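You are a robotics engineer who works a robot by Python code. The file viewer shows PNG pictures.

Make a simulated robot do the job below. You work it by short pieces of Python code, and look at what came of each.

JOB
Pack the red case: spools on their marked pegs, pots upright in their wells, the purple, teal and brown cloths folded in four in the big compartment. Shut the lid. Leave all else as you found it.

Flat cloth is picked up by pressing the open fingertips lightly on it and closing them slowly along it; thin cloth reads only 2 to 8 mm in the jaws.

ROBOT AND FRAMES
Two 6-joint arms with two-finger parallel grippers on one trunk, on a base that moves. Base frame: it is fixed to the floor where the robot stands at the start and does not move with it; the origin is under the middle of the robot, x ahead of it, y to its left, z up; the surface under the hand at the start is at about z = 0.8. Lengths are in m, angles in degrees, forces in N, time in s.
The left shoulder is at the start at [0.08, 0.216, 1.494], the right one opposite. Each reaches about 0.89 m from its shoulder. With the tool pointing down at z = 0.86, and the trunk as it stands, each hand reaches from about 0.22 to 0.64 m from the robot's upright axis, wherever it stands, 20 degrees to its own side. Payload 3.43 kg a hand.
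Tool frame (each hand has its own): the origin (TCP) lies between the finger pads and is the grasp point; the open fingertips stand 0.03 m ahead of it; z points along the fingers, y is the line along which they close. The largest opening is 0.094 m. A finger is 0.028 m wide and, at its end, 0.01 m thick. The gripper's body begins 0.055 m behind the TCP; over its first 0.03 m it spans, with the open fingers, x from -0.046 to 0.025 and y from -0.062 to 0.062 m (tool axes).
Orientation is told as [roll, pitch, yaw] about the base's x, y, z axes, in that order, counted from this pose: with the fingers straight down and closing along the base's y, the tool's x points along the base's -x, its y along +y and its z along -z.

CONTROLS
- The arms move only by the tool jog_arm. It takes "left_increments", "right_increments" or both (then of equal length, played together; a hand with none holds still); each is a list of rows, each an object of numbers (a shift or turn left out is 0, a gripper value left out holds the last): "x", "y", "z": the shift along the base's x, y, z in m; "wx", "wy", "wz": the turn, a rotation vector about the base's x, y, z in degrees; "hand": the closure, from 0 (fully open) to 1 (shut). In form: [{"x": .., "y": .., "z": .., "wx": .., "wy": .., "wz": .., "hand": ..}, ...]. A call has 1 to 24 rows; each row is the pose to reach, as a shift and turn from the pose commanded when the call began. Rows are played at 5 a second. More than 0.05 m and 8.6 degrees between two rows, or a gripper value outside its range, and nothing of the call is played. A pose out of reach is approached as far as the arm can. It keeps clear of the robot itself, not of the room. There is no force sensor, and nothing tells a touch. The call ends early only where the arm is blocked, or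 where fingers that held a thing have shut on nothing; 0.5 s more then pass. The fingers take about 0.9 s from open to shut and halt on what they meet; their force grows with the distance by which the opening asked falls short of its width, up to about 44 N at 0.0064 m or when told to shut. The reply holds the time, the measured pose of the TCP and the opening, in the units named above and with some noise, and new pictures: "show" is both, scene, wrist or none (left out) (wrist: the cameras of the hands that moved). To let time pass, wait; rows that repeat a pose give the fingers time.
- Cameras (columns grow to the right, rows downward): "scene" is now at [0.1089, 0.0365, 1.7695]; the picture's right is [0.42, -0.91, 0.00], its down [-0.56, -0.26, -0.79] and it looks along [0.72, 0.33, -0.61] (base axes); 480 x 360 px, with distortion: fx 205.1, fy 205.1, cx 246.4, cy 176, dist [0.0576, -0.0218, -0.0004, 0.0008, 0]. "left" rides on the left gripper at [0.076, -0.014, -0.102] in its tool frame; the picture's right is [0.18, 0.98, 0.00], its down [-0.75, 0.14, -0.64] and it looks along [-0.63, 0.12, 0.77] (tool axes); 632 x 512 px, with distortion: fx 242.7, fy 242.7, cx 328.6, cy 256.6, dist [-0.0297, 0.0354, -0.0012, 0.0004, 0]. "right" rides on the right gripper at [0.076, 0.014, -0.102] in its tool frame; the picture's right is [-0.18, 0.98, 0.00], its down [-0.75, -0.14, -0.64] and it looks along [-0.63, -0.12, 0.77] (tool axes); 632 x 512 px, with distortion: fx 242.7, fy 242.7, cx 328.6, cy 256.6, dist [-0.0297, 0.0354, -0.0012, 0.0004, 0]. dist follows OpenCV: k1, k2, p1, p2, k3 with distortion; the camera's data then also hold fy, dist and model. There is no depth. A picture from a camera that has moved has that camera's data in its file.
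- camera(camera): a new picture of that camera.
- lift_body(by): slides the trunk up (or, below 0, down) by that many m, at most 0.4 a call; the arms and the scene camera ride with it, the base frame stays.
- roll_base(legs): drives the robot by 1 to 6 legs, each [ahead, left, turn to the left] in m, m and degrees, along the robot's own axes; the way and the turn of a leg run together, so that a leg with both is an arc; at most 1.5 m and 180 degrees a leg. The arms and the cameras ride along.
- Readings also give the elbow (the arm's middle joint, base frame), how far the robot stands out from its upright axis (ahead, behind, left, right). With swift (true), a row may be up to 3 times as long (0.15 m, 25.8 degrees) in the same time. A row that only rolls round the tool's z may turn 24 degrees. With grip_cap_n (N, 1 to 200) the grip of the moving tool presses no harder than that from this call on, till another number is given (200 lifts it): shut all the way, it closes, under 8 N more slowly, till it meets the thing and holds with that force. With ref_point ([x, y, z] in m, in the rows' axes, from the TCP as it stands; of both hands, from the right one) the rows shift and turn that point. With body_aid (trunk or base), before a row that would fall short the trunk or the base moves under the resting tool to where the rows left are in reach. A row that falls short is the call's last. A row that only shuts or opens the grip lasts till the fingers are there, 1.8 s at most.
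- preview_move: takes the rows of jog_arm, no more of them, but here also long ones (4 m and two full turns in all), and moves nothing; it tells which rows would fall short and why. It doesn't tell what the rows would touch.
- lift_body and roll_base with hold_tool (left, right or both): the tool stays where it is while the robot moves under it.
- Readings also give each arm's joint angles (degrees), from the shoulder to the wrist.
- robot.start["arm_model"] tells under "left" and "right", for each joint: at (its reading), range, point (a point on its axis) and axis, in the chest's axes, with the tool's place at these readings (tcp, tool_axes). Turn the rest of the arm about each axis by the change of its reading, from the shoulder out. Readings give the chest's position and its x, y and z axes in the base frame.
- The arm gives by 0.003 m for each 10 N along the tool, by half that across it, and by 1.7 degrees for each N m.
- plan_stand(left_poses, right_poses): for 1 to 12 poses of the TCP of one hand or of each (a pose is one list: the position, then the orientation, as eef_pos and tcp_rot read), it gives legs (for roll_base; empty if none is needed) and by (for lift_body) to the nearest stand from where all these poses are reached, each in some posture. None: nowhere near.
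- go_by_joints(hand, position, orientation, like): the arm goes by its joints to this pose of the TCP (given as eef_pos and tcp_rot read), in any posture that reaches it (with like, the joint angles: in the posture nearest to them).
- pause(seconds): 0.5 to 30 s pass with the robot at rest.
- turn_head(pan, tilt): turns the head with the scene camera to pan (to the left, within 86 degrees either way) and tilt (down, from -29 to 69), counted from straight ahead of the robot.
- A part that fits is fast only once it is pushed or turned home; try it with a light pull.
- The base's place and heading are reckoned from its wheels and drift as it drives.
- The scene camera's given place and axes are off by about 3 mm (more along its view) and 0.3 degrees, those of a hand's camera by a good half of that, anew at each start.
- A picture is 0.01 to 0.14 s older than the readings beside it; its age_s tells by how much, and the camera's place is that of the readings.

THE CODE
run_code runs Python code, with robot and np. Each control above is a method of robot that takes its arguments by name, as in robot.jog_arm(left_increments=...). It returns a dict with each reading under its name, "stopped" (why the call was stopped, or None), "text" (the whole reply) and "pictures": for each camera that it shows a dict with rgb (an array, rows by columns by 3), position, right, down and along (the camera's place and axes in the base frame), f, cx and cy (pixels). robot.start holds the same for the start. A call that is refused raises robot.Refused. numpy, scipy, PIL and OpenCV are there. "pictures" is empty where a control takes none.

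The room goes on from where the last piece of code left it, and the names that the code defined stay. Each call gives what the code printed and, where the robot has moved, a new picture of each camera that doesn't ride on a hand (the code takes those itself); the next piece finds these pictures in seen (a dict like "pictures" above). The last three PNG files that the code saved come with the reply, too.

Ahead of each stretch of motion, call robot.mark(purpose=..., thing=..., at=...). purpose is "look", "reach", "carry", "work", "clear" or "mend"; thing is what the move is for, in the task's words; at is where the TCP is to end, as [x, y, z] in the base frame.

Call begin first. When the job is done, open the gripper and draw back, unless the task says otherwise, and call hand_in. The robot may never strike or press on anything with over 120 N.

Request:
begin()

```text
The code runs in /workdir/runs/start0.
clock: 0.0
left_eef_pos: [0.3886, 0.5297, 1.0511]
left_tcp_rot: [0.0, 0.0, 0.1]
left_opening: 0.094
left_joint angles: [45.5, 16.2, 0.0, 98.8, 0.0, -114.9, -45.4]
left_elbow: [0.1759, 0.313, 1.156]
right_eef_pos: [0.4579, 0.0491, 1.0505]
right_tcp_rot: [-0.1, 0.1, 0.0]
right_opening: 0.094
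right_joint angles: [-35.0, 19.4, 0.0, 93.9, 0.0, -113.4, 35.0]
right_elbow: [0.207, -0.127, 1.164]
trunk travel left (down, up): [-0.825, 0.015]
robot x, y, heading: [-0.0031, 0.0016, 0.2]
stands out: [0.51, 0.33, 0.59, 0.31]
chest position: [0.0003, 0.0002, 1.4937]
chest axes: [[1.0, 0.0, -0.0002], [0.0, 1.0, -0.0001], [0.0002, 0.0001, 1.0]]
head pan, tilt: [24.7, 37.7]
at 0 s; pictures: scene
```

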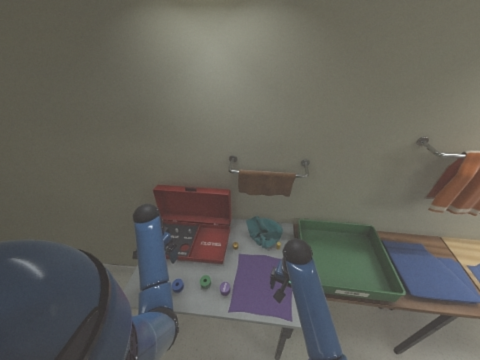

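```python
import numpy as np, cv2
from PIL import Image
print(robot.start.keys())
print(robot.start['text'])
print(robot.start['arm_model'])
def save(p,name,scale=2,crop=None):
    im=Image.fromarray(p['rgb'])
    if crop: im=im.crop(crop)
    im=im.resize((int(im.width*scale),int(im.height*scale)),Image.LANCZOS); im.save(name)
P={}
for c in ['scene','left','right']:
    r=robot.camera(camera=c); p=r['pictures'][c]; P[c]=p
    print(c,{k:v for k,v in p.items() if k!='rgb'})
save(P['scene'],'s.png',4,(100,130,400,360))
save(P['left'],'l.png',2); save(P['right'],'r.png',2)
```

```text
dict_keys(['stopped', 'text', 'clock', 'left_eef_pos', 'left_tcp_rot', 'left_opening', 'left_joint angles', 'left_elbow', 'right_eef_pos', 'right_tcp_rot', 'right_opening', 'right_joint angles', 'right_elbow', 'trunk travel left (down, up)', 'robot x, y, heading', 'stands out', 'chest position', 'chest axes', 'head pan, tilt', 'pictures', 'arm_model'])
clock: 0.0
left_eef_pos: [0.3886, 0.5297, 1.0511]
left_tcp_rot: [0.0, 0.0, 0.1]
left_opening: 0.094
left_joint angles: [45.5, 16.2, 0.0, 98.8, 0.0, -114.9, -45.4]
left_elbow: [0.1759, 0.313, 1.156]
right_eef_pos: [0.4579, 0.0491, 1.0505]
right_tcp_rot: [-0.1, 0.1, 0.0]
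right_opening: 0.094
right_joint angles: [-35.0, 19.4, 0.0, 93.9, 0.0, -113.4, 35.0]
right_elbow: [0.207, -0.127, 1.164]
trunk travel left (down, up): [-0.825, 0.015]
robot x, y, heading: [-0.0031, 0.0016, 0.2]
stands out: [0.51, 0.33, 0.59, 0.31]
chest position: [0.0003, 0.0002, 1.4937]
chest axes: [[1.0, 0.0, -0.0002], [0.0, 1.0, -0.0001], [0.0002, 0.0001, 1.0]]
head pan, tilt: [24.7, 37.7]
{'left': {'at': [45.52, 16.17, 0.0, 98.77, 0.02, -114.93, -45.44], 'range': [[-107.0, 107.0], [-66.0, 124.0], [0.0, 0.0], [2.0, 147.0], [-164.0, 164.0], [-115.0, 115.0], [-172.0, 172.0]], 'point': [[0.0797, 0.2154, 0.1021], [0.0797, 0.2154, 0.0003], [0.1009, 0.2371, -0.1042], [0.1754, 0.3129, -0.3375], [0.2509, 0.3897, -0.3282], [0.3881, 0.5294, -0.2371], [0.3881, 0.5294, -0.3071]], 'axis': [[-0.0002, -0.0001, 1.0], [0.7134, -0.7007, 0.0001], [0.0, 0.0, 0.0], [0.7134, -0.7007, 0.0001], [-0.6353, -0.6469, -0.4219], [0.7133, -0.7008, 0.0004], [-0.0006, -0.0001, 1.0]], 'slides': [False, False, False, False, False, False, False], 'tcp': [0.3882, 0.5294, -0.4421], 'tool_axes': [[-1.0, -0.0012, -0.0006], [-0.0012, 1.0, 0.0001], [0.0006, 0.0001, -1.0]]}, 'right': {'at': [-35.03, 19.38, 0.0, 93.91, -0.04, -113.37, 35.01], 'range': [[-107.0, 107.0], [-66.0, 124.0], [0.0, 0.0], [2.0, 147.0], [-164.0, 164.0], [-115.0, 115.0], [-172.0, 172.0]], 'point': [[0.0797, -0.2158, 0.1021], [0.0797, -0.2158, 0.0002], [0.1093, -0.1951, -0.1024], [0.2068, -0.1267, -0.3294], [0.2952, -0.0647, -0.3232], [0.4576, 0.0491, -0.2378], [0.4576, 0.049, -0.3078]], 'axis': [[0.0002, 0.0001, -1.0], [0.574, -0.8188, 0.0], [0.0, 0.0, 0.0], [0.574, -0.8188, 0.0], [0.752, 0.5272, 0.3956], [0.5738, -0.819, 0.0007], [-0.0006, -0.0012, -1.0]], 'slides': [False, False, False, False, False, False, False], 'tcp': [0.4575, 0.0489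, -0.4428], 'tool_axes': [[-1.0, -0.0001, 0.0006], [-0.0001, 1.0, -0.0012], [-0.0006, -0.0012, -1.0]]}}
scene {'position': array([0.1089, 0.0365, 1.7695]), 'right': array([ 0.4184, -0.9083,  0.    ]), 'down': array([-0.5554, -0.2559, -0.7913]), 'along': array([ 0.7187,  0.331 , -0.6115]), 'f': 205.1, 'cx': 246.4, 'cy': 176.0, 'fy': 205.1, 'dist': array([ 0.0576, -0.0218, -0.0004,  0.0008,  0.    ]), 'model': 'radial', 'age_s': 0.094}
left {'position': array([0.3128, 0.515 , 1.1534]), 'right': array([-1.854e-01,  9.827e-01, -3.000e-04]), 'down': array([0.7531, 0.1423, 0.6423]), 'along': array([ 0.6312,  0.1188, -0.7664]), 'f': 242.7, 'cx': 328.6, 'cy': 256.6, 'fy': 242.7, 'dist': array([-0.0297,  0.0354, -0.0012,  0.0004,  0.    ]), 'model': 'radial', 'age_s': 0.083}
right {'position': array([0.3813, 0.0627, 1.1535]), 'right': array([ 0.1838,  0.9829, -0.0016]), 'down': array([ 0.7543, -0.1401,  0.6415]), 'along': array([ 0.6303, -0.1192, -0.7671]), 'f': 242.7, 'cx': 328.6, 'cy': 256.6, 'fy': 242.7, 'dist': array([-0.0297,  0.0354, -0.0012,  0.0004,  0.    ]), 'model': 'radial', 'age_s': 0.097}
at 0 s; pictures: s.png, l.png, r.png
```

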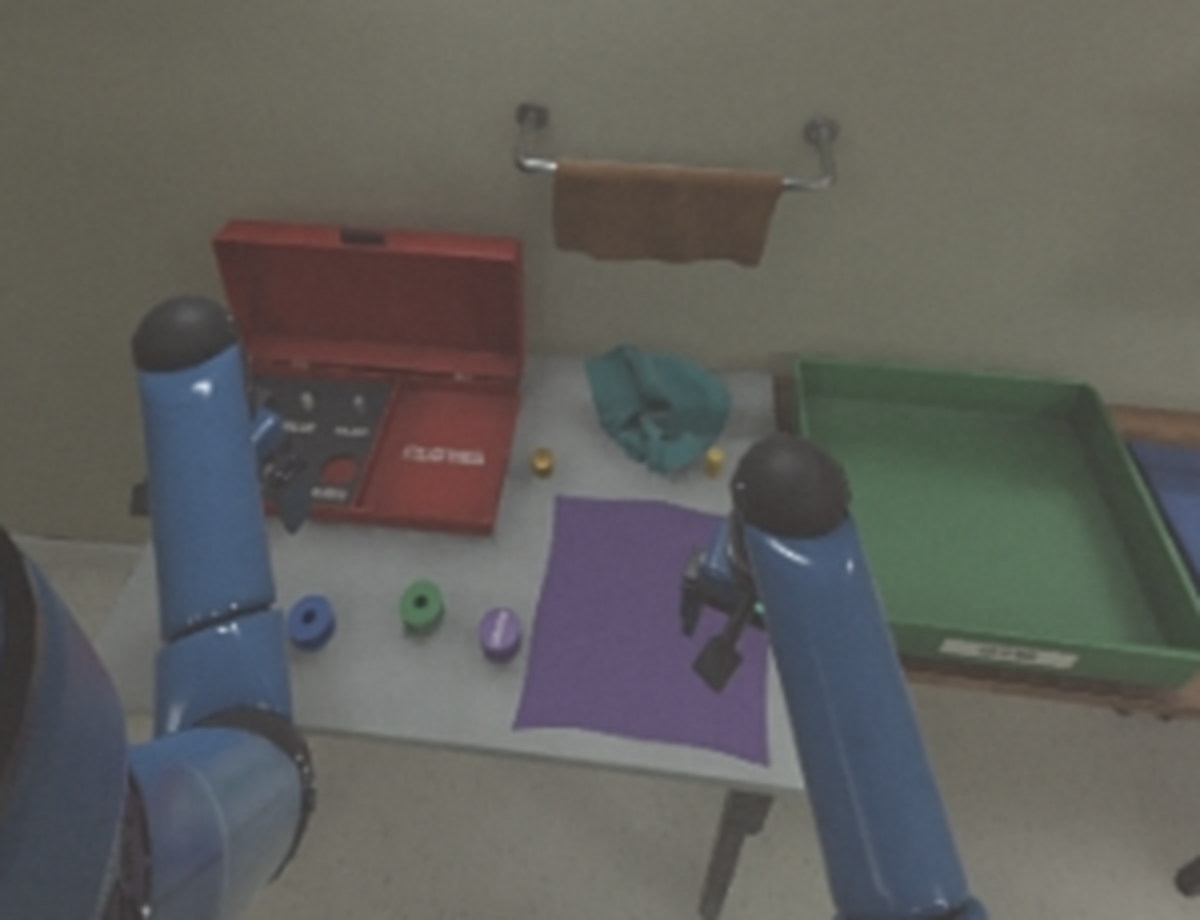

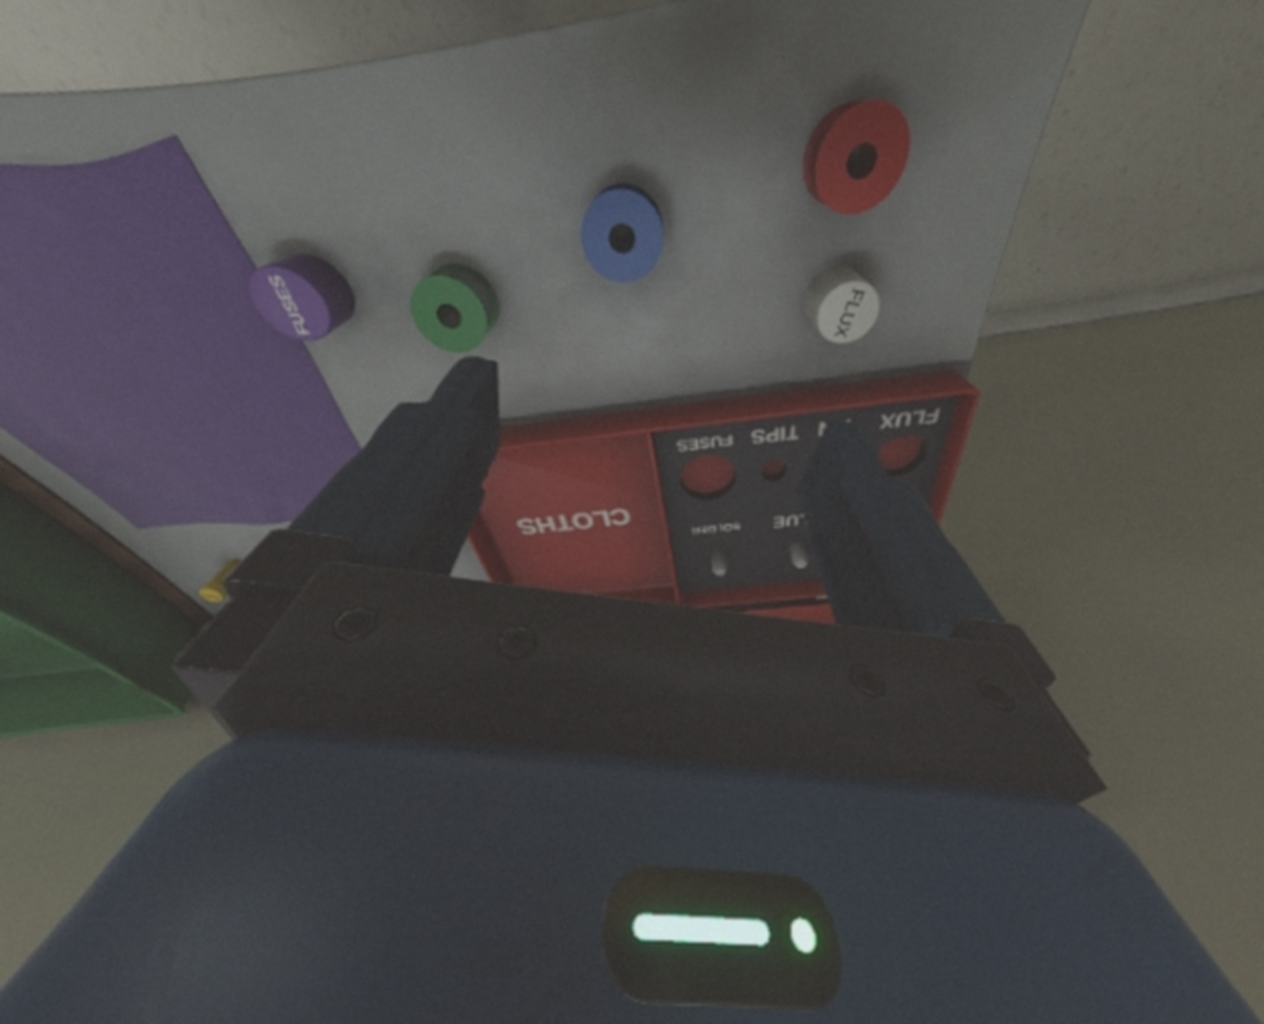

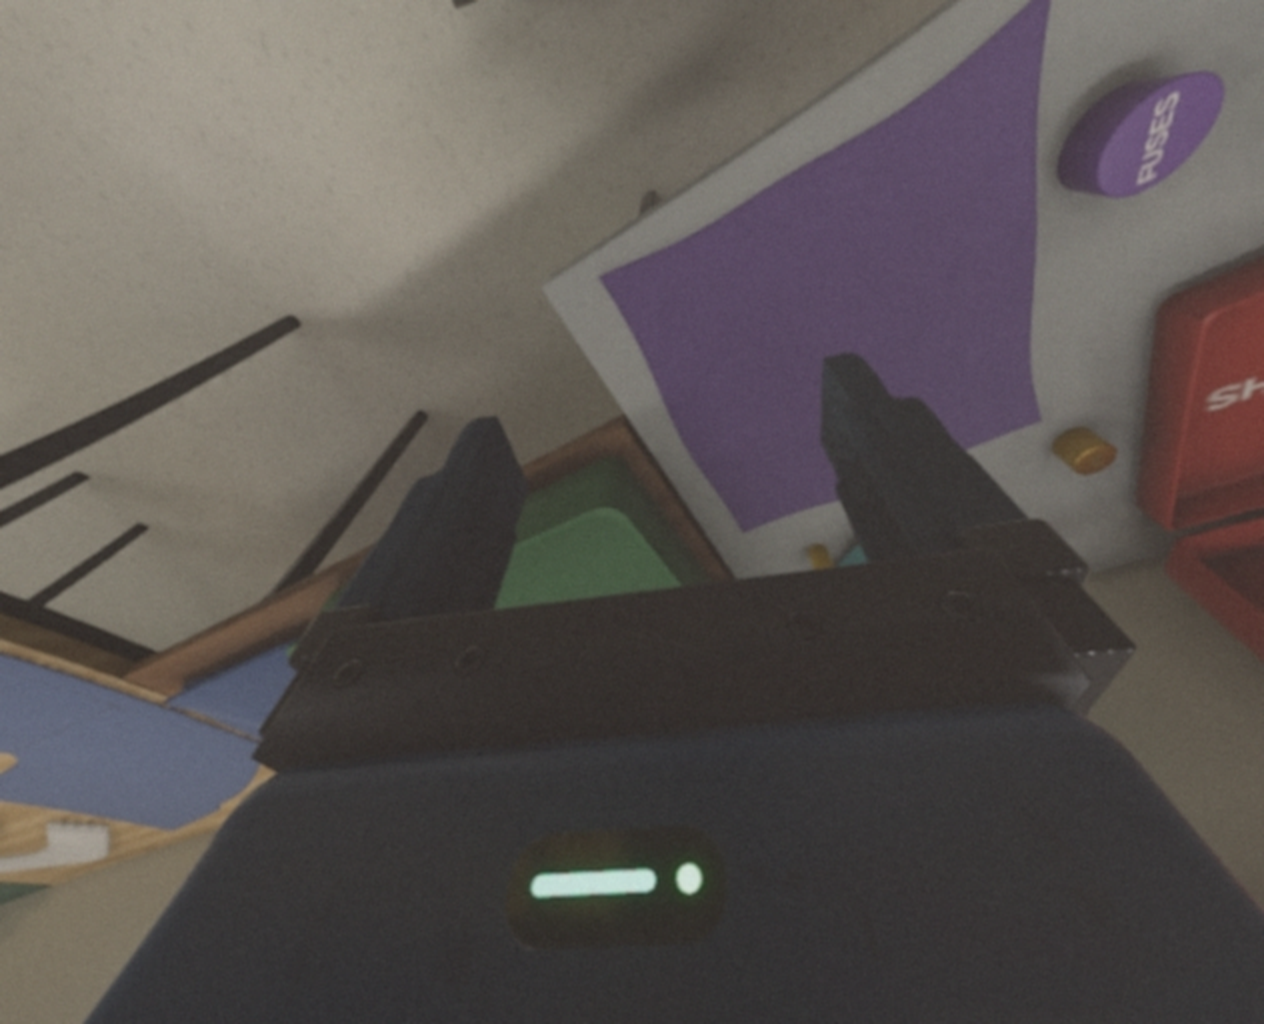

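```python
def K(p): return np.array([[p['f'],0,p['cx']],[0,p.get('fy',p['f']),p['cy']],[0,0,1.]])
def Rm(p): return np.array([p['right'],p['down'],p['along']],float)
def proj(p,X):
    X=np.asarray(X,float); sh=X.shape[:-1]; X=X.reshape(-1,3)
    c=(X-p['position'])@Rm(p).T
    z=np.maximum(c[:,2],1e-3); x=c[:,0]/z; y=c[:,1]/z
    k1,k2,p1,p2,k3=p['dist']; r2=x*x+y*y; rad=1+k1*r2+k2*r2**2+k3*r2**3
    xd=x*rad+2*p1*x*y+p2*(r2+2*x*x); yd=y*rad+p1*(r2+2*y*y)+2*p2*x*y
    uv=np.stack([p['f']*xd+p['cx'],p['fy']*yd+p['cy']],-1)
    uv[(c[:,2]<0.01)|(r2>3.6)]=-1000
    return uv.reshape(*sh,2)
def ray(p,u,v):
    n=cv2.undistortPointsIter(np.array([[[u,v]]],float),K(p),np.array(p['dist'],float),None,None,(3,100,1e-9))[0,0]
    d=np.array([n[0],n[1],1])@Rm(p); return d/np.linalg.norm(d)
def hit(p,u,v,z):
    d=ray(p,u,v); return p['position']+d*(z-p['position'][2])/d[2]
def tri(*obs):
    A=np.zeros((3,3)); b=np.zeros(3)
    for p,u,v in obs:
        d=ray(p,u,v); M=np.eye(3)-np.outer(d,d); A+=M; b+=M@p['position']
    X=np.linalg.solve(A,b)
    return X,[float(np.linalg.norm(np.cross(X-p['position'],ray(p,u,v)))) for p,u,v in obs]
def shot(c,n=6):
    ps=[robot.camera(camera=c)['pictures'][c] for i in range(n)]
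    p=dict(ps[-1]); p['rgb']=np.mean([q['rgb'] for q in ps],0).round().astype(np.uint8)
    for k in ['position','right','down','along']: p[k]=np.mean([q[k] for q in ps],0)
    return p
def bright(a,g=1.4): return np.clip(a.astype(float)*g,0,255).astype(np.uint8)
def ortho(p,z,xr,yr,res=0.001,name=None,grid=0.05,g=1.4):
    xs=np.arange(xr[1],xr[0],-res); ys=np.arange(yr[1],yr[0],-res)
    X,Y=np.meshgrid(xs,ys,indexing='ij'); uv=proj(p,np.stack([X,Y,np.full_like(X,z)],-1)).astype(np.float32)
    im=bright(cv2.remap(p['rgb'],uv[...,0],uv[...,1],cv2.INTER_CUBIC),g)
    if grid:
        ov=im.copy()
        for x in np.arange(np.ceil(xr[0]/grid)*grid,xr[1],grid):
            r=int(round((xr[1]-x)/res)); cv2.line(ov,(0,r),(im.shape[1],r),(255,255,255),1); cv2.putText(im,'%.2f'%x,(2,r-2),0,0.45,(255,255,0),1); cv2.putText(ov,'%.2f'%x,(2,r-2),0,0.45,(255,255,0),1)
        for y in np.arange(np.ceil(yr[0]/grid)*grid,yr[1],grid):
            c=int(round((yr[1]-y)/res)); cv2.line(ov,(c,0),(c,im.shape[0]),(255,255,255),1); cv2.putText(im,'%.2f'%y,(c+2,12),0,0.45,(255,255,0),1); cv2.putText(ov,'%.2f'%y,(c+2,12),0,0.45,(255,255,0),1)
        im=cv2.addWeighted(im,0.75,ov,0.25,0)
    if name: Image.fromarray(im).save(name)
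    return im
def zoom(p,name,box,scale=6,g=1.5,tick=10,rot=False):
    x0,y0,x1,y1=box
    im=cv2.resize(bright(p['rgb'][y0:y1,x0:x1],g),None,fx=scale,fy=scale,interpolation=cv2.INTER_CUBIC)
    if tick:
        for u in range((x0//tick+1)*tick,x1,tick):
            c=int((u-x0+0.5)*scale); cv2.line(im,(c,0),(c,6),(255,255,0),1); cv2.putText(im,str(u),(c-12,18),0,0.38,(255,255,0),1)
        for v in range((y0//tick+1)*tick,y1,tick):
            c=int((v-y0+0.5)*scale); cv2.line(im,(0,c),(6,c),(255,255,0),1); cv2.putText(im,str(v),(8,c+4),0,0.38,(255,255,0),1)
    if rot: im=im[::-1,::-1]
    Image.fromarray(im).save(name)
for c in ['scene','left','right']: P[c]=shot(c,12)
P0=dict(P)
ortho(P['scene'],0.8,(0.1,1.0),(-0.3,0.95),0.001,'s.png')
ortho(P['left'],0.8,(0.1,1.0),(-0.3,0.95),0.001,'l.png')
ortho(P['right'],0.8,(0.1,1.0),(-0.3,0.95),0.001,'r.png');
```

```text
at 0 s; pictures: s.png, l.png, r.png
```

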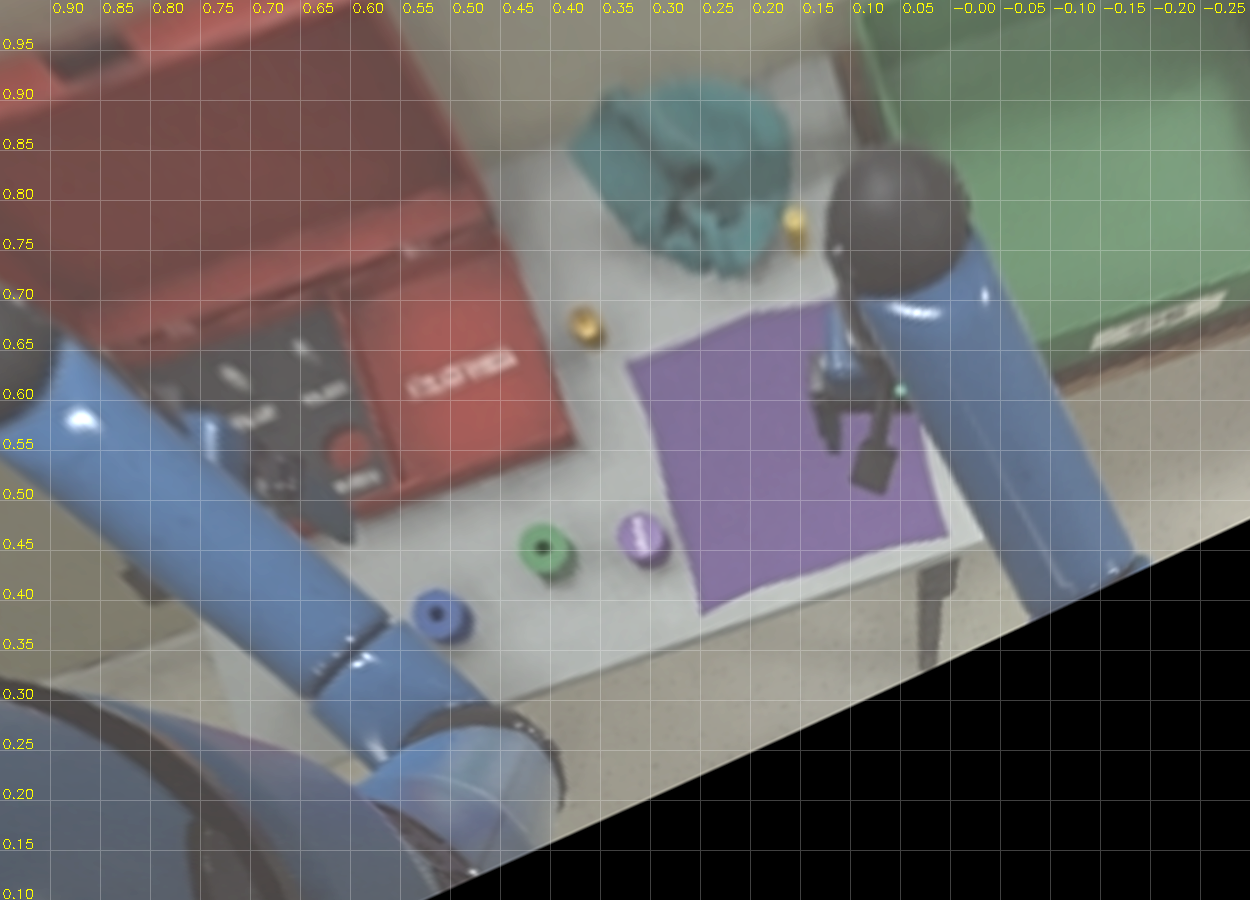

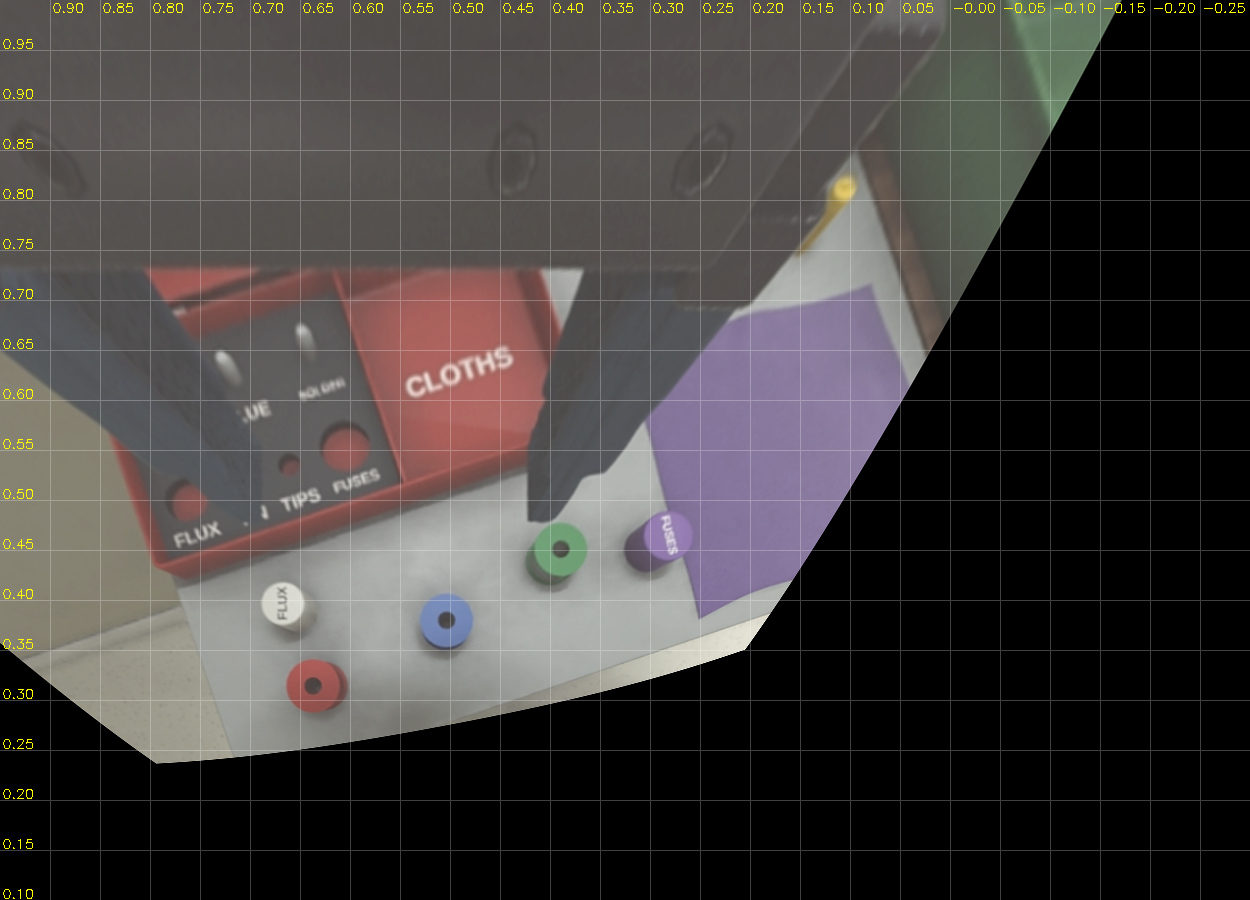

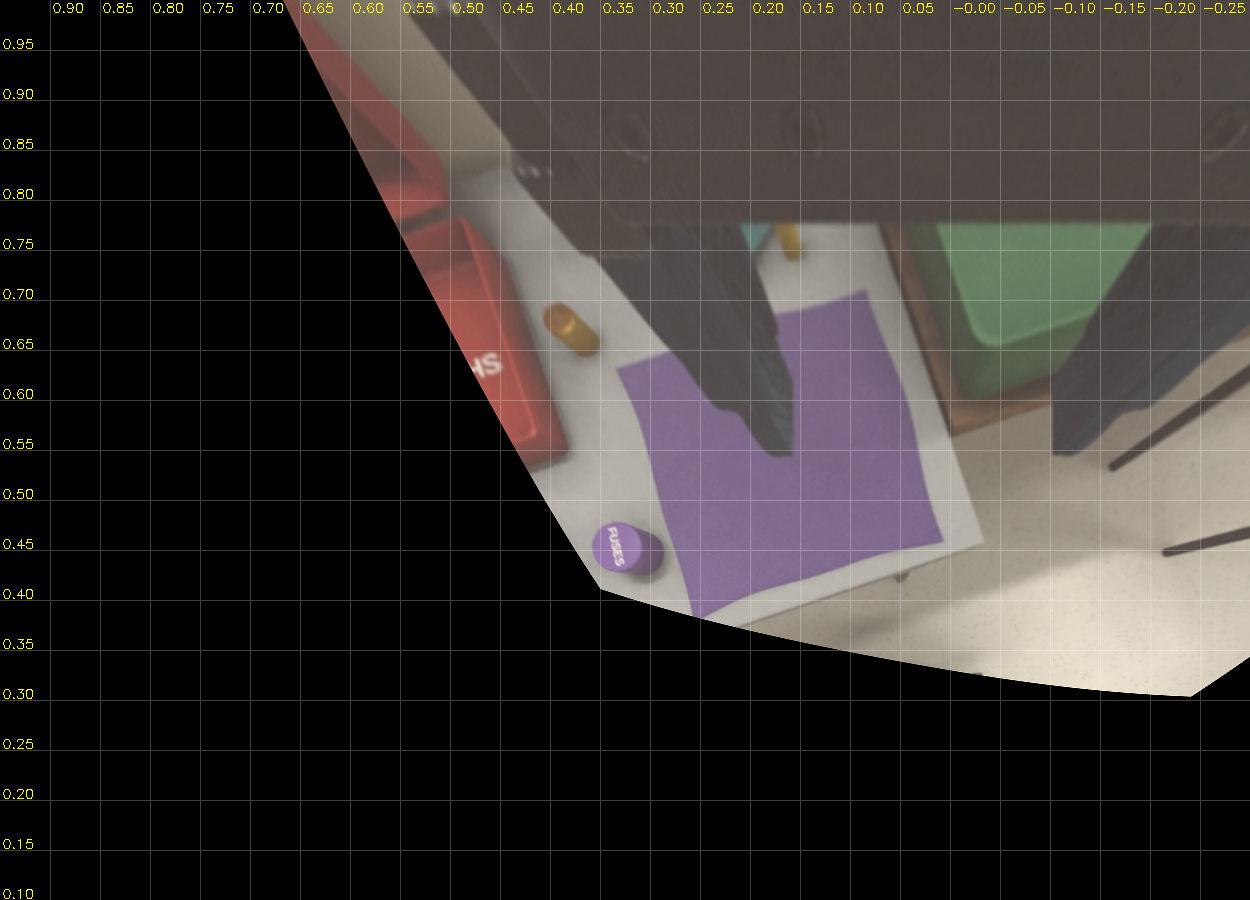

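```python
zoom(P['left'],'l.png',(320,170,500,320),7,rot=False)
zoom(P['scene'],'s.png',(145,150,315,320),7,g=1.6)
zoom(P['right'],'r.png',(380,180,600,310),6,g=1.6)
```

```text
at 0 s; pictures: l.png, s.png, r.png
```

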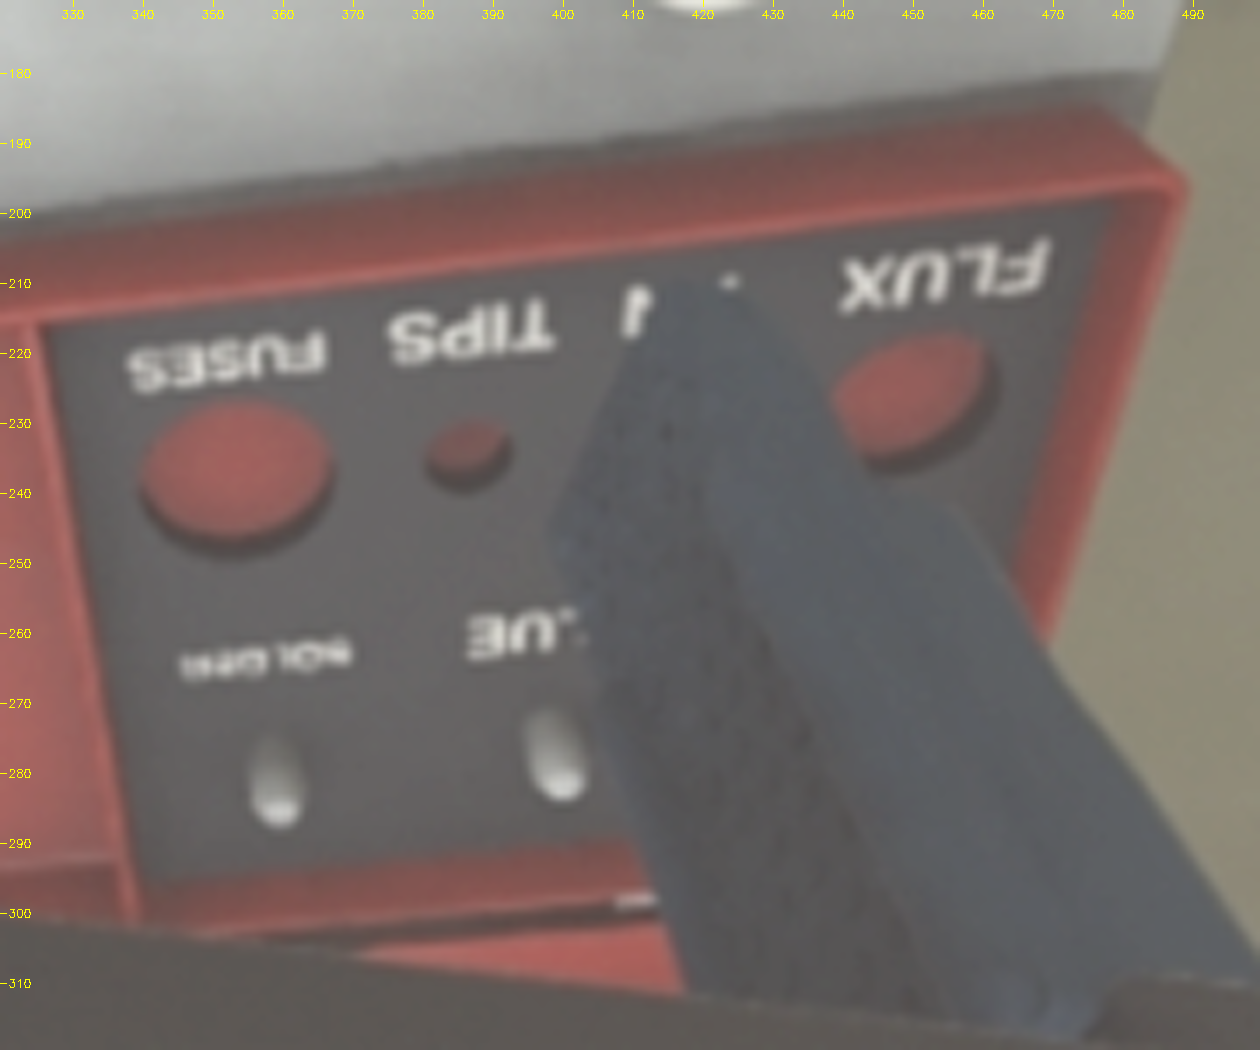

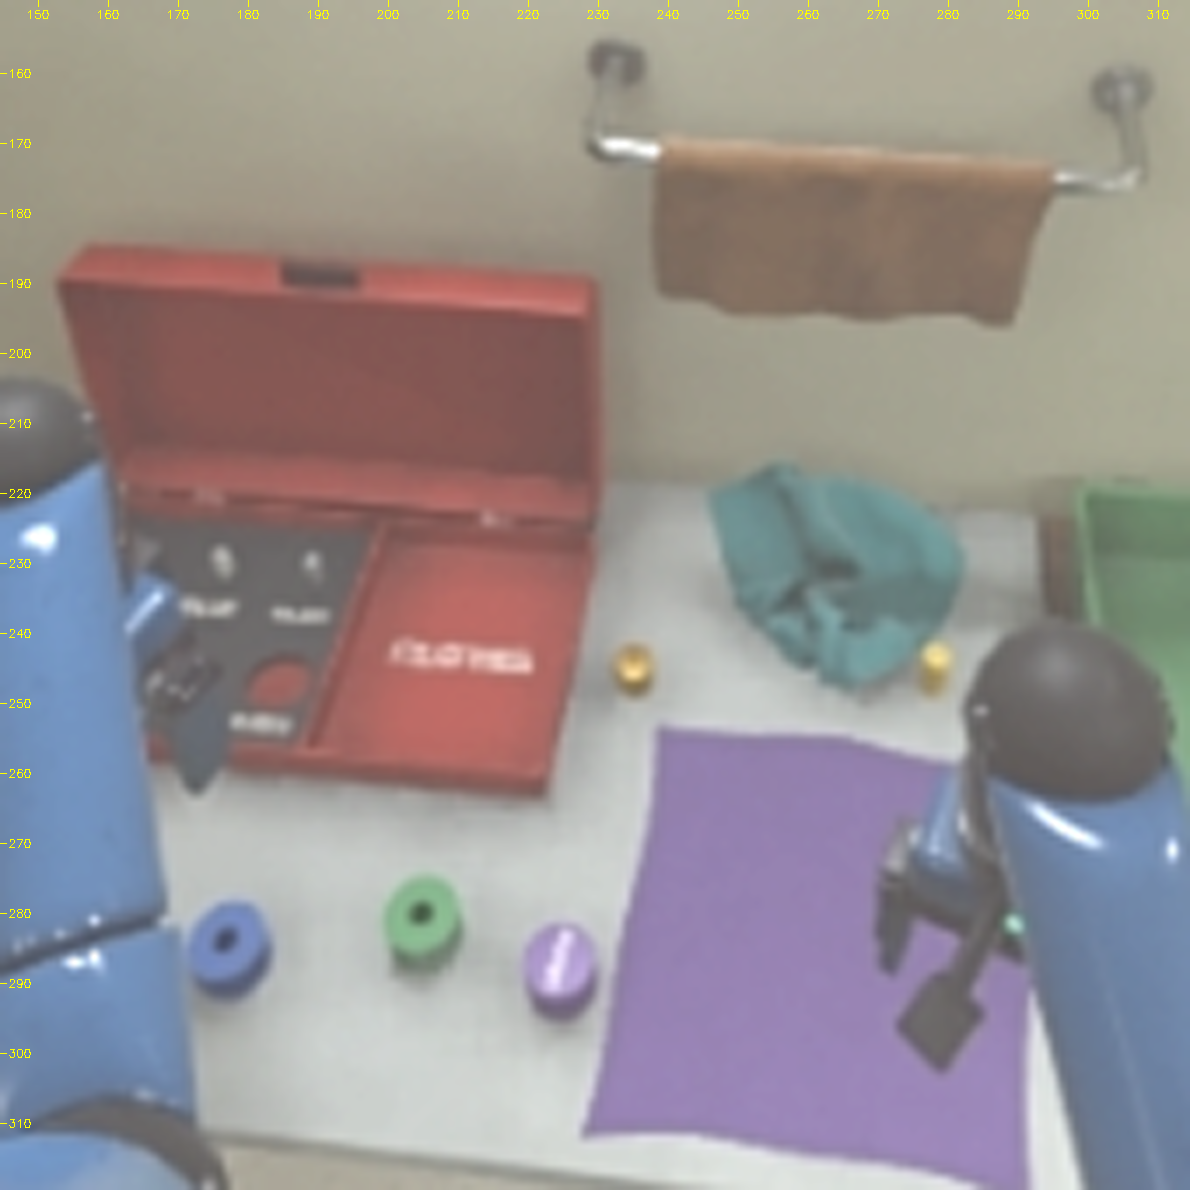

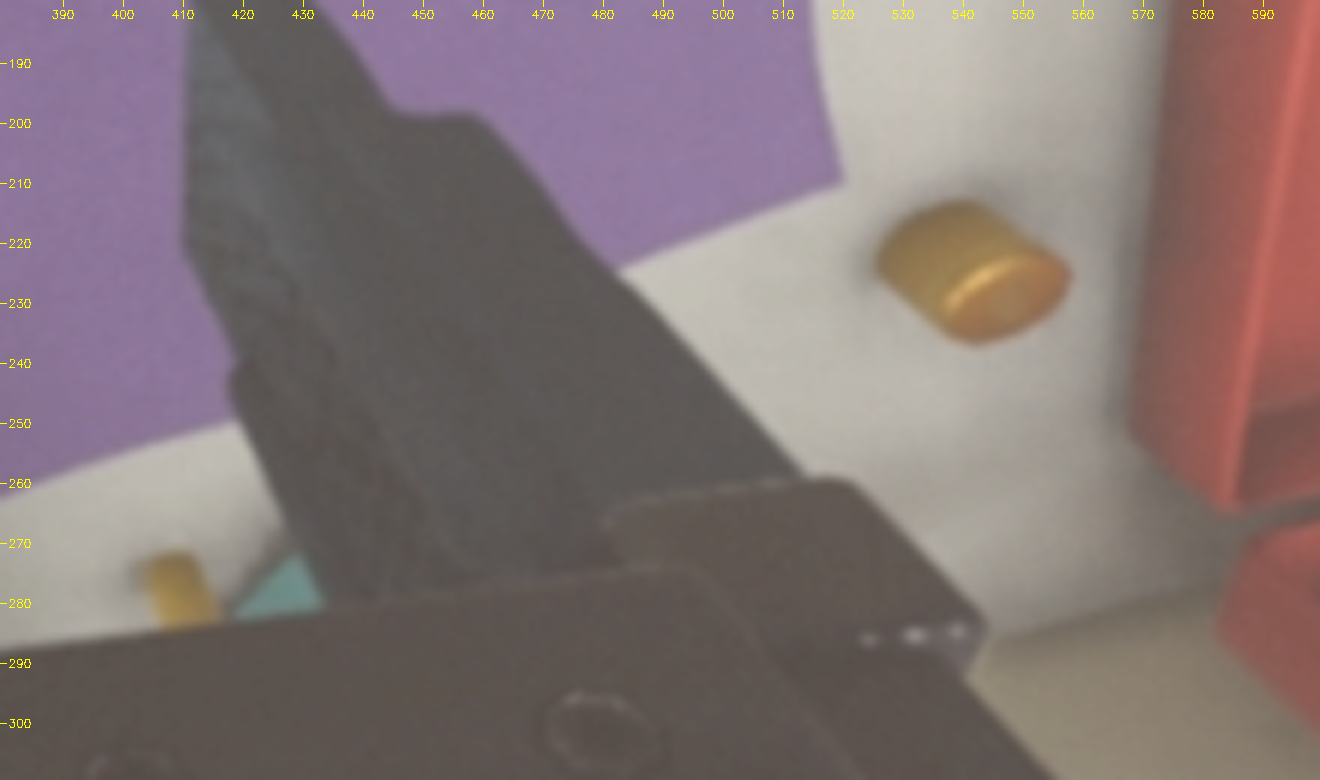

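```python
S,L,Rr=P['scene'],P['left'],P['right']
th=np.radians(18.4); nT=np.array([np.cos(th),np.sin(th),0]); tT=np.array([-np.sin(th),np.cos(th),0])
def ab(X): return np.round([X@nT,X@tT,X[2]],4)
def show(n,*o):
    X,e=tri(*o); print(n,np.round(X,4),ab(X),np.round(e,4)); return X
show('green hole',(S,204.2,279.6),(L,224,157.5))
show('blue hole',(S,176.3,283.5),(L,310.5,119))
show('fuses top',(S,224.5,286.2),(L,145,152),(Rr,579.5,67.5))
show('peg solder tip',(S,188.8,229),(L,359.3,285.3))
show('peg blue tip',(S,175.8,228.3),(L,399.5,281.5))
show('fuses well',(S,184,246.7),(L,353,237.5))
show('purple nl',(S,227.3,311.7),(L,88.5,67.5),(Rr,524,-3))
show('purple nr',(S,292,321),(Rr,299.5,138))
show('purple fl',(S,238.3,252.8),(Rr,520,209.7))
show('purple fr',(L,67.5,264),(Rr,371.5,265.5))
show('tin top',(S,234.5,244),(Rr,547,228.5))
show('tips top',(S,278,243),(L,105.5,296.5))
show('divider front',(S,188,256.5),(L,324,214))
show('divider back',(S,199,223.5),(L,338,301))
show('case back right',(S,229,226),(Rr,584,264))
show('hinge L',(S,174,220),(L,412,298))
zoom(L,'l.png',(100,20,500,200),3.2,tick=20)
```

```text
green hole [0.4415 0.3994 0.8281] [0.545  0.2396 0.8281] [0.0014 0.0014]
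blue hole [0.3775 0.5042 0.8249] [0.5174 0.3593 0.8249] [0.0019 0.0019]
fuses top [0.4488 0.3038 0.837 ] [0.5217 0.1466 0.837 ] [0.0057 0.0022 0.0048]
peg solder tip [0.6406 0.6369 0.8279] [0.8089 0.4022 0.8279] [0.0008 0.0008]
peg blue tip [0.616  0.7087 0.827 ] [0.8082 0.478  0.827 ] [0.0024 0.0024]
fuses well [0.5508 0.6039 0.8024] [0.7133 0.3991 0.8024] [0.0003 0.0003]
purple nl [0.3825 0.2525 0.8023] [0.4426 0.1189 0.8023] [0.0031 0.0017 0.002 ]
purple nr [0.4617 0.0043 0.8016] [ 0.4395 -0.1417  0.8016] [0.0044 0.0044]
purple fl [0.6272 0.3241 0.813 ] [0.6975 0.1096 0.813 ] [0.0048 0.0048]
purple fr [0.707  0.0862 0.8057] [ 0.6981 -0.1414  0.8057] [0.0021 0.0021]
tin top [0.6531 0.3577 0.8352] [0.7326 0.1332 0.8352] [0.0033 0.0033]
tips top [0.7535 0.1531 0.8399] [ 0.7633 -0.0926  0.8399] [0.0004 0.0004]
divider front [0.5097 0.5446 0.811 ] [0.6556 0.3559 0.811 ] [0.0011 0.0011]
divider back [0.6955 0.607  0.8277] [0.8515 0.3564 0.8277] [0.0001 0.0001]
case back right [0.7373 0.4364 0.8425] [0.8373 0.1814 0.8425] [0.0039 0.0039]
hinge L [0.6554 0.7523 0.8305] [0.8594 0.5069 0.8305] [0.0001 0.0001]
at 0 s; pictures: l.png
```

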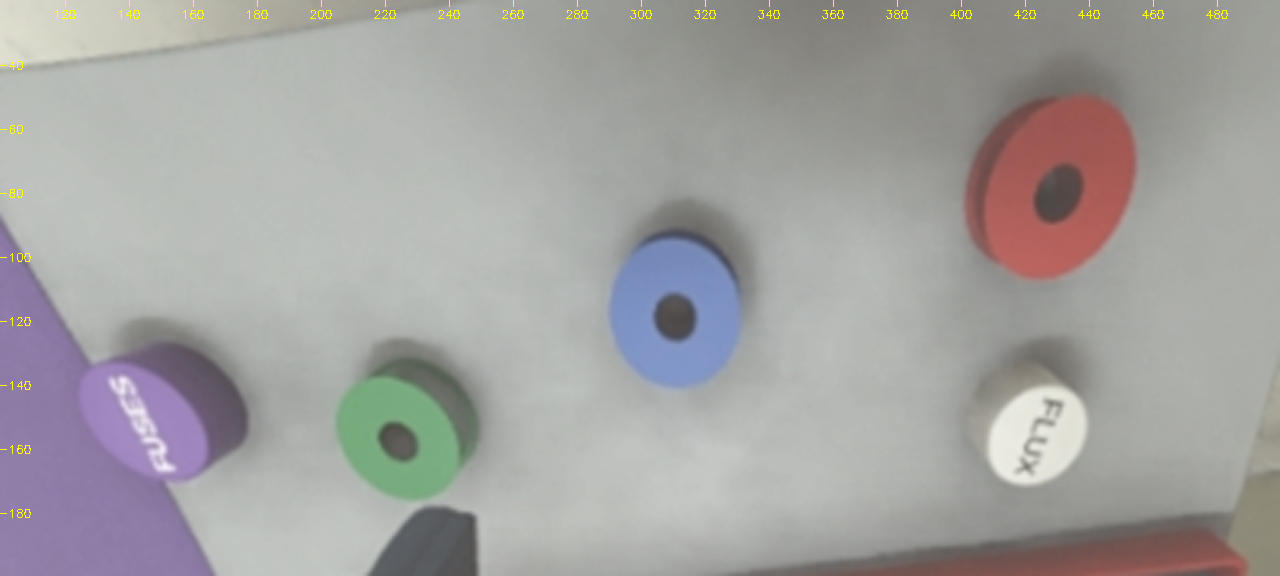

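```python
from scipy.spatial.transform import Rotation as Rot, Slerp
from scipy.optimize import least_squares
AM=robot.start['arm_model']; JI=[0,1,3,4,5,6]
R0=np.diag([-1.,1,-1])
def rpy2R(r): return Rot.from_euler('xyz',r,degrees=True).as_matrix()@R0
def R2rpy(R): return Rot.from_matrix(R@R0.T).as_euler('xyz',degrees=True)
def fk(h,q,pts=False):
    m=AM[h]; R=np.eye(3); t=np.zeros(3); PP=[]
    for i in range(7):
        p=np.array(m['point'][i]); PP.append(R@p+t)
        if i==2: continue
        a=np.array(m['axis'][i]); a=a/np.linalg.norm(a)
        Ri=Rot.from_rotvec(a*np.radians(q[i]-m['at'][i])).as_matrix()
        t=R@(p-Ri@p)+t; R=R@Ri
    X=R@np.array(m['tcp'])+t; Rt=R@np.array(m['tool_axes']).T
    return (X,Rt,PP) if pts else (X,Rt)
def ik(h,X,R,q0=None):
    m=AM[h]; q0=np.array(m['at'] if q0 is None else q0,float)
    lo=np.array([m['range'][i][0] for i in JI]); hi=np.array([m['range'][i][1] for i in JI])
    def f(v):
        q=np.zeros(7); q[JI]=v; x,r=fk(h,q)
        return np.r_[(x-X),0.2*Rot.from_matrix(r@R.T).as_rotvec()]
    s=least_squares(f,np.clip(q0[JI],lo+.1,hi-.1),bounds=(lo,hi),x_scale=50)
    q=np.zeros(7); q[JI]=s.x; return q,np.linalg.norm(s.fun)
def Rz(d): return Rot.from_euler('z',d,degrees=True).as_matrix()
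def Ry(d): return Rot.from_euler('y',d,degrees=True).as_matrix()
def Rx(d): return Rot.from_euler('x',d,degrees=True).as_matrix()
for zc in [1.494,1.42,1.35,1.28]:
  for tilt in [0,20,35]:
    o=[]
    for z in [0.83,0.95,1.1]:
        ok=[r for r in np.arange(0.1,0.95,0.025) if ik('left',np.array([0.08+r,0.216,z-zc]),Ry(-tilt)@R0,[0,20,0,70,0,-90,0])[1]<0.001]
        o.append((z,round(min(ok),3),round(max(ok),3)) if ok else None)
    print(zc,tilt,o)
```

```text
1.494 0 [(0.83, np.float64(0.1), np.float64(0.5)), (0.95, np.float64(0.1), np.float64(0.575)), (1.1, np.float64(0.525), np.float64(0.65))]
1.494 20 [(0.83, np.float64(0.1), np.float64(0.55)), (0.95, np.float64(0.1), np.float64(0.65)), (1.1, np.float64(0.25), np.float64(0.7))]
1.494 35 [(0.83, np.float64(0.1), np.float64(0.575)), (0.95, np.float64(0.1), np.float64(0.675)), (1.1, np.float64(0.275), np.float64(0.75))]
1.42 0 [(0.83, np.float64(0.1), np.float64(0.55)), (0.95, np.float64(0.1), np.float64(0.625)), (1.1, np.float64(0.6), np.float64(0.675))]
1.42 20 [(0.83, np.float64(0.1), np.float64(0.625)), (0.95, np.float64(0.1), np.float64(0.675)), (1.1, np.float64(0.5), np.float64(0.725))]
1.42 35 [(0.83, np.float64(0.1), np.float64(0.65)), (0.95, np.float64(0.1), np.float64(0.725)), (1.1, np.float64(0.35), np.float64(0.775))]
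1.35 0 [(0.83, np.float64(0.1), np.float64(0.6)), (0.95, np.float64(0.525), np.float64(0.65)), (1.1, np.float64(0.65), np.float64(0.675))]
1.35 20 [(0.83, np.float64(0.1), np.float64(0.65)), (0.95, np.float64(0.25), np.float64(0.7)), (1.1, np.float64(0.6), np.float64(0.75))]
1.35 35 [(0.83, np.float64(0.1), np.float64(0.7)), (0.95, np.float64(0.25), np.float64(0.75)), (1.1, np.float64(0.45), np.float64(0.775))]
1.28 0 [(0.83, np.float64(0.125), np.float64(0.625)), (0.95, np.float64(0.6), np.float64(0.65)), (1.1, np.float64(0.675), np.float64(0.675))]
1.28 20 [(0.83, np.float64(0.15), np.float64(0.7)), (0.95, np.float64(0.475), np.float64(0.725)), (1.1, np.float64(0.65), np.float64(0.75))]
1.28 35 [(0.83, np.float64(0.125), np.float64(0.725)), (0.95, np.float64(0.35), np.float64(0.775)), (1.1, np.float64(0.575), np.float64(0.8))]
at 0 s; pictures: none, as the robot has not moved
```

```python
robot.mark(purpose='look',thing='table with the red case',at=[0.3886,0.5297,1.0511])
r=robot.turn_head(pan=0,tilt=62)
print(r['text'])
P['scene']=shot('scene',8); S1=P['scene']
save(dict(rgb=bright(S1['rgb'])),'s.png',2.5)
Rt=Rz(18.4)@Ry(-20)@R0
def AB(a,b,z): return a*nT+b*tT+np.array([0,0,z])
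pl=[list(AB(a,b,z))+list(R2rpy(Rt)) for a,b,z in [(0.81,0.555,0.84),(0.81,0.40,0.84),(0.49,0.5,0.84),(0.52,0.15,0.84)]]
pr=[list(AB(a,b,z))+list(R2rpy(Rt)) for a,b,z in [(0.76,-0.09,0.84),(0.86,0.0,0.85)]]
print(robot.plan_stand(left_poses=pl,right_poses=pr))
```

```text
clock: 1.3
left_eef_pos: [0.3885, 0.5296, 1.0511]
left_tcp_rot: [0.0, 0.0, 0.1]
left_opening: 0.094
left_joint angles: [45.5, 16.2, 0.0, 98.8, 0.0, -114.9, -45.4]
left_elbow: [0.1759, 0.313, 1.156]
right_eef_pos: [0.4578, 0.0491, 1.0505]
right_tcp_rot: [-0.1, 0.0, 0.0]
right_opening: 0.094
right_joint angles: [-35.0, 19.4, 0.0, 93.9, 0.0, -113.4, 35.0]
right_elbow: [0.207, -0.127, 1.164]
trunk travel left (down, up): [-0.825, 0.015]
robot x, y, heading: [-0.0031, 0.0016, 0.2]
stands out: [0.51, 0.33, 0.59, 0.31]
chest position: [0.0001, 0.0001, 1.4937]
chest axes: [[1.0, 0.0, -0.0001], [0.0, 1.0, -0.0001], [0.0001, 0.0001, 1.0]]
head pan, tilt: [-0.1, 62.1]
{'stopped': None, 'text': 'legs: [[0.15, 0.075, 0.0], [0.0, 0.0, 15.0]]\nby: -0.2', 'legs': [[0.15, 0.075, 0.0], [0.0, 0.0, 15.0]], 'by': -0.2, 'pictures': {}}
at 1 s; pictures: scene, s.png
```

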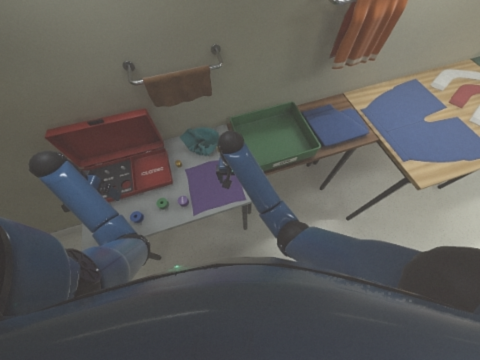

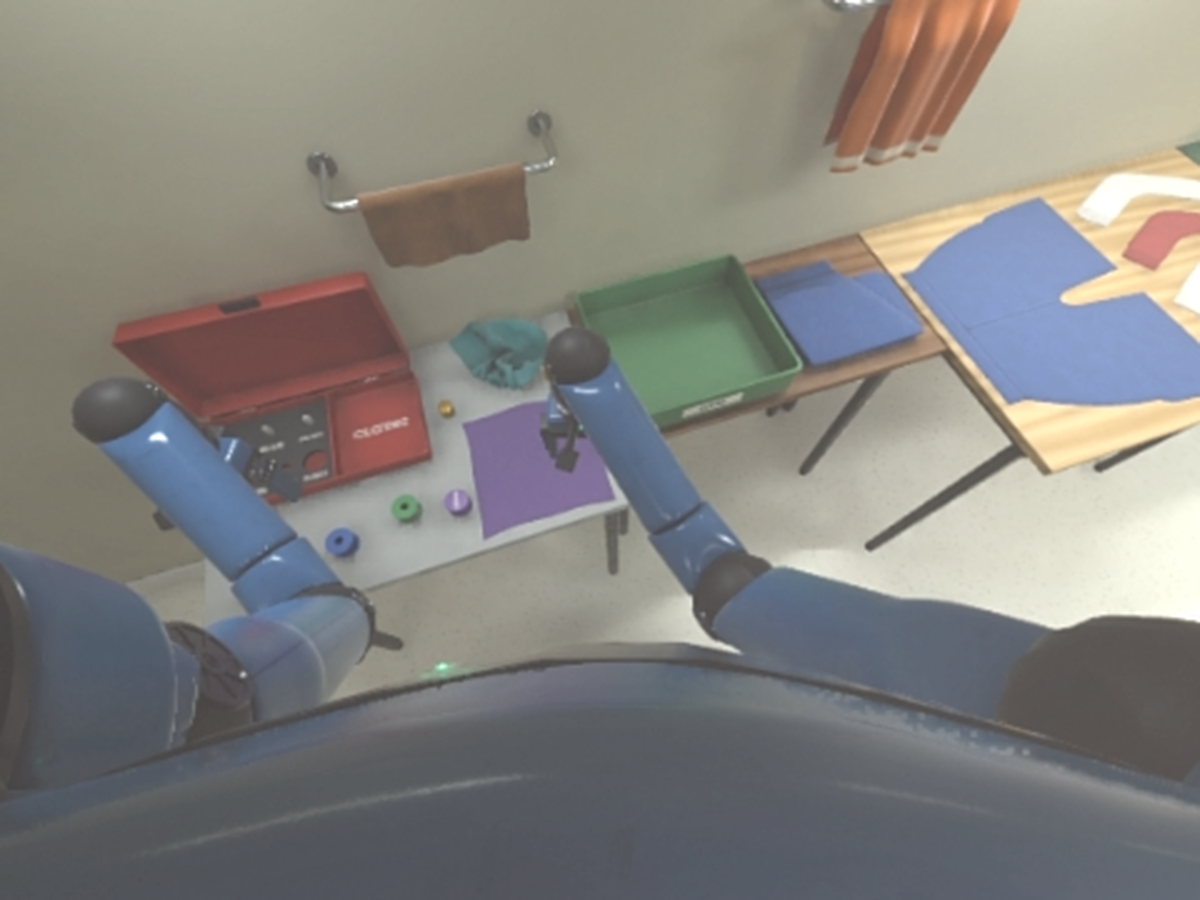

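```python
print(S1['position'])
print('right leg foot',ab(hit(S1,245.3,229,0)),'left leg foot?',ab(hit(S1,159,257.5,0)), 'rb', ab(hit(S1,250,213,0)))
print('right leg foot S0',ab(hit(S,277,359,0)))
zoom(S1,'s.png',(30,30,270,280),4.5,g=1.4,tick=20)
for n,(u,v) in dict(railL=(229.8,170),railR=(307,175),mountL=(232,158),mountR=(304.5,162),lidL=(152.5,189.5),lidR=(228,194.5),lidLb=(157,184),lidRb=(229.5,189),brTL=(238.5,169),brTR=(295,173),brBL=(238.5,191.5),brBR=(289,195.5)).items():
    d=ray(S,u,v); print(n,[ab(S['position']+d*(a-S['position']@nT)/(d@nT)) for a in (0.82,0.86,0.93)])
```

```text
[9.4400e-02 1.0000e-04 1.7369e+00]
right leg foot [ 0.4879 -0.153   0.    ] left leg foot? [0.4954 0.5552 0.    ] rb [ 0.6062 -0.2355  0.    ]
right leg foot S0 [ 0.4917 -0.156   0.    ]
railL [array([0.82  , 0.1507, 1.2478]), array([0.86  , 0.1592, 1.2182]), array([0.93  , 0.1741, 1.1664])]
railR [array([ 0.82  , -0.1752,  1.2481]), array([ 0.86  , -0.1852,  1.2185]), array([ 0.93  , -0.2026,  1.1667])]
mountL [array([0.82  , 0.1383, 1.31  ]), array([0.86  , 0.1461, 1.284 ]), array([0.93  , 0.1598, 1.2384])]
mountR [array([ 0.82  , -0.1543,  1.3115]), array([ 0.86  , -0.1631,  1.2855]), array([ 0.93  , -0.1784,  1.24  ])]
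lidL [array([0.82  , 0.54  , 1.0984]), array([0.86  , 0.5706, 1.0604]), array([0.93  , 0.6242, 0.9937])]
lidR [array([0.82  , 0.1666, 1.1024]), array([0.86  , 0.176 , 1.0645]), array([0.93  , 0.1925, 0.9983])]
lidLb [array([0.82  , 0.507 , 1.1364]), array([0.86  , 0.5357, 1.1005]), array([0.93  , 0.586 , 1.0377])]
lidRb [array([0.82  , 0.1576, 1.138 ]), array([0.86  , 0.1665, 1.1022]), array([0.93  , 0.1821, 1.0395])]
brTL [array([0.82  , 0.1125, 1.2562]), array([0.86  , 0.1189, 1.2271]), array([0.93  , 0.13  , 1.1761])]
brTR [array([ 0.82  , -0.1255,  1.2544]), array([ 0.86  , -0.1326,  1.2252]), array([ 0.93  , -0.1451,  1.174 ])]
brBL [array([0.82  , 0.1156, 1.1266]), array([0.86  , 0.1221, 1.0901]), array([0.93  , 0.1336, 1.0263])]
brBR [array([ 0.82  , -0.1169,  1.1255]), array([ 0.86  , -0.1236,  1.0889]), array([ 0.93  , -0.1352,  1.025 ])]
at 1 s; pictures: s.png
```

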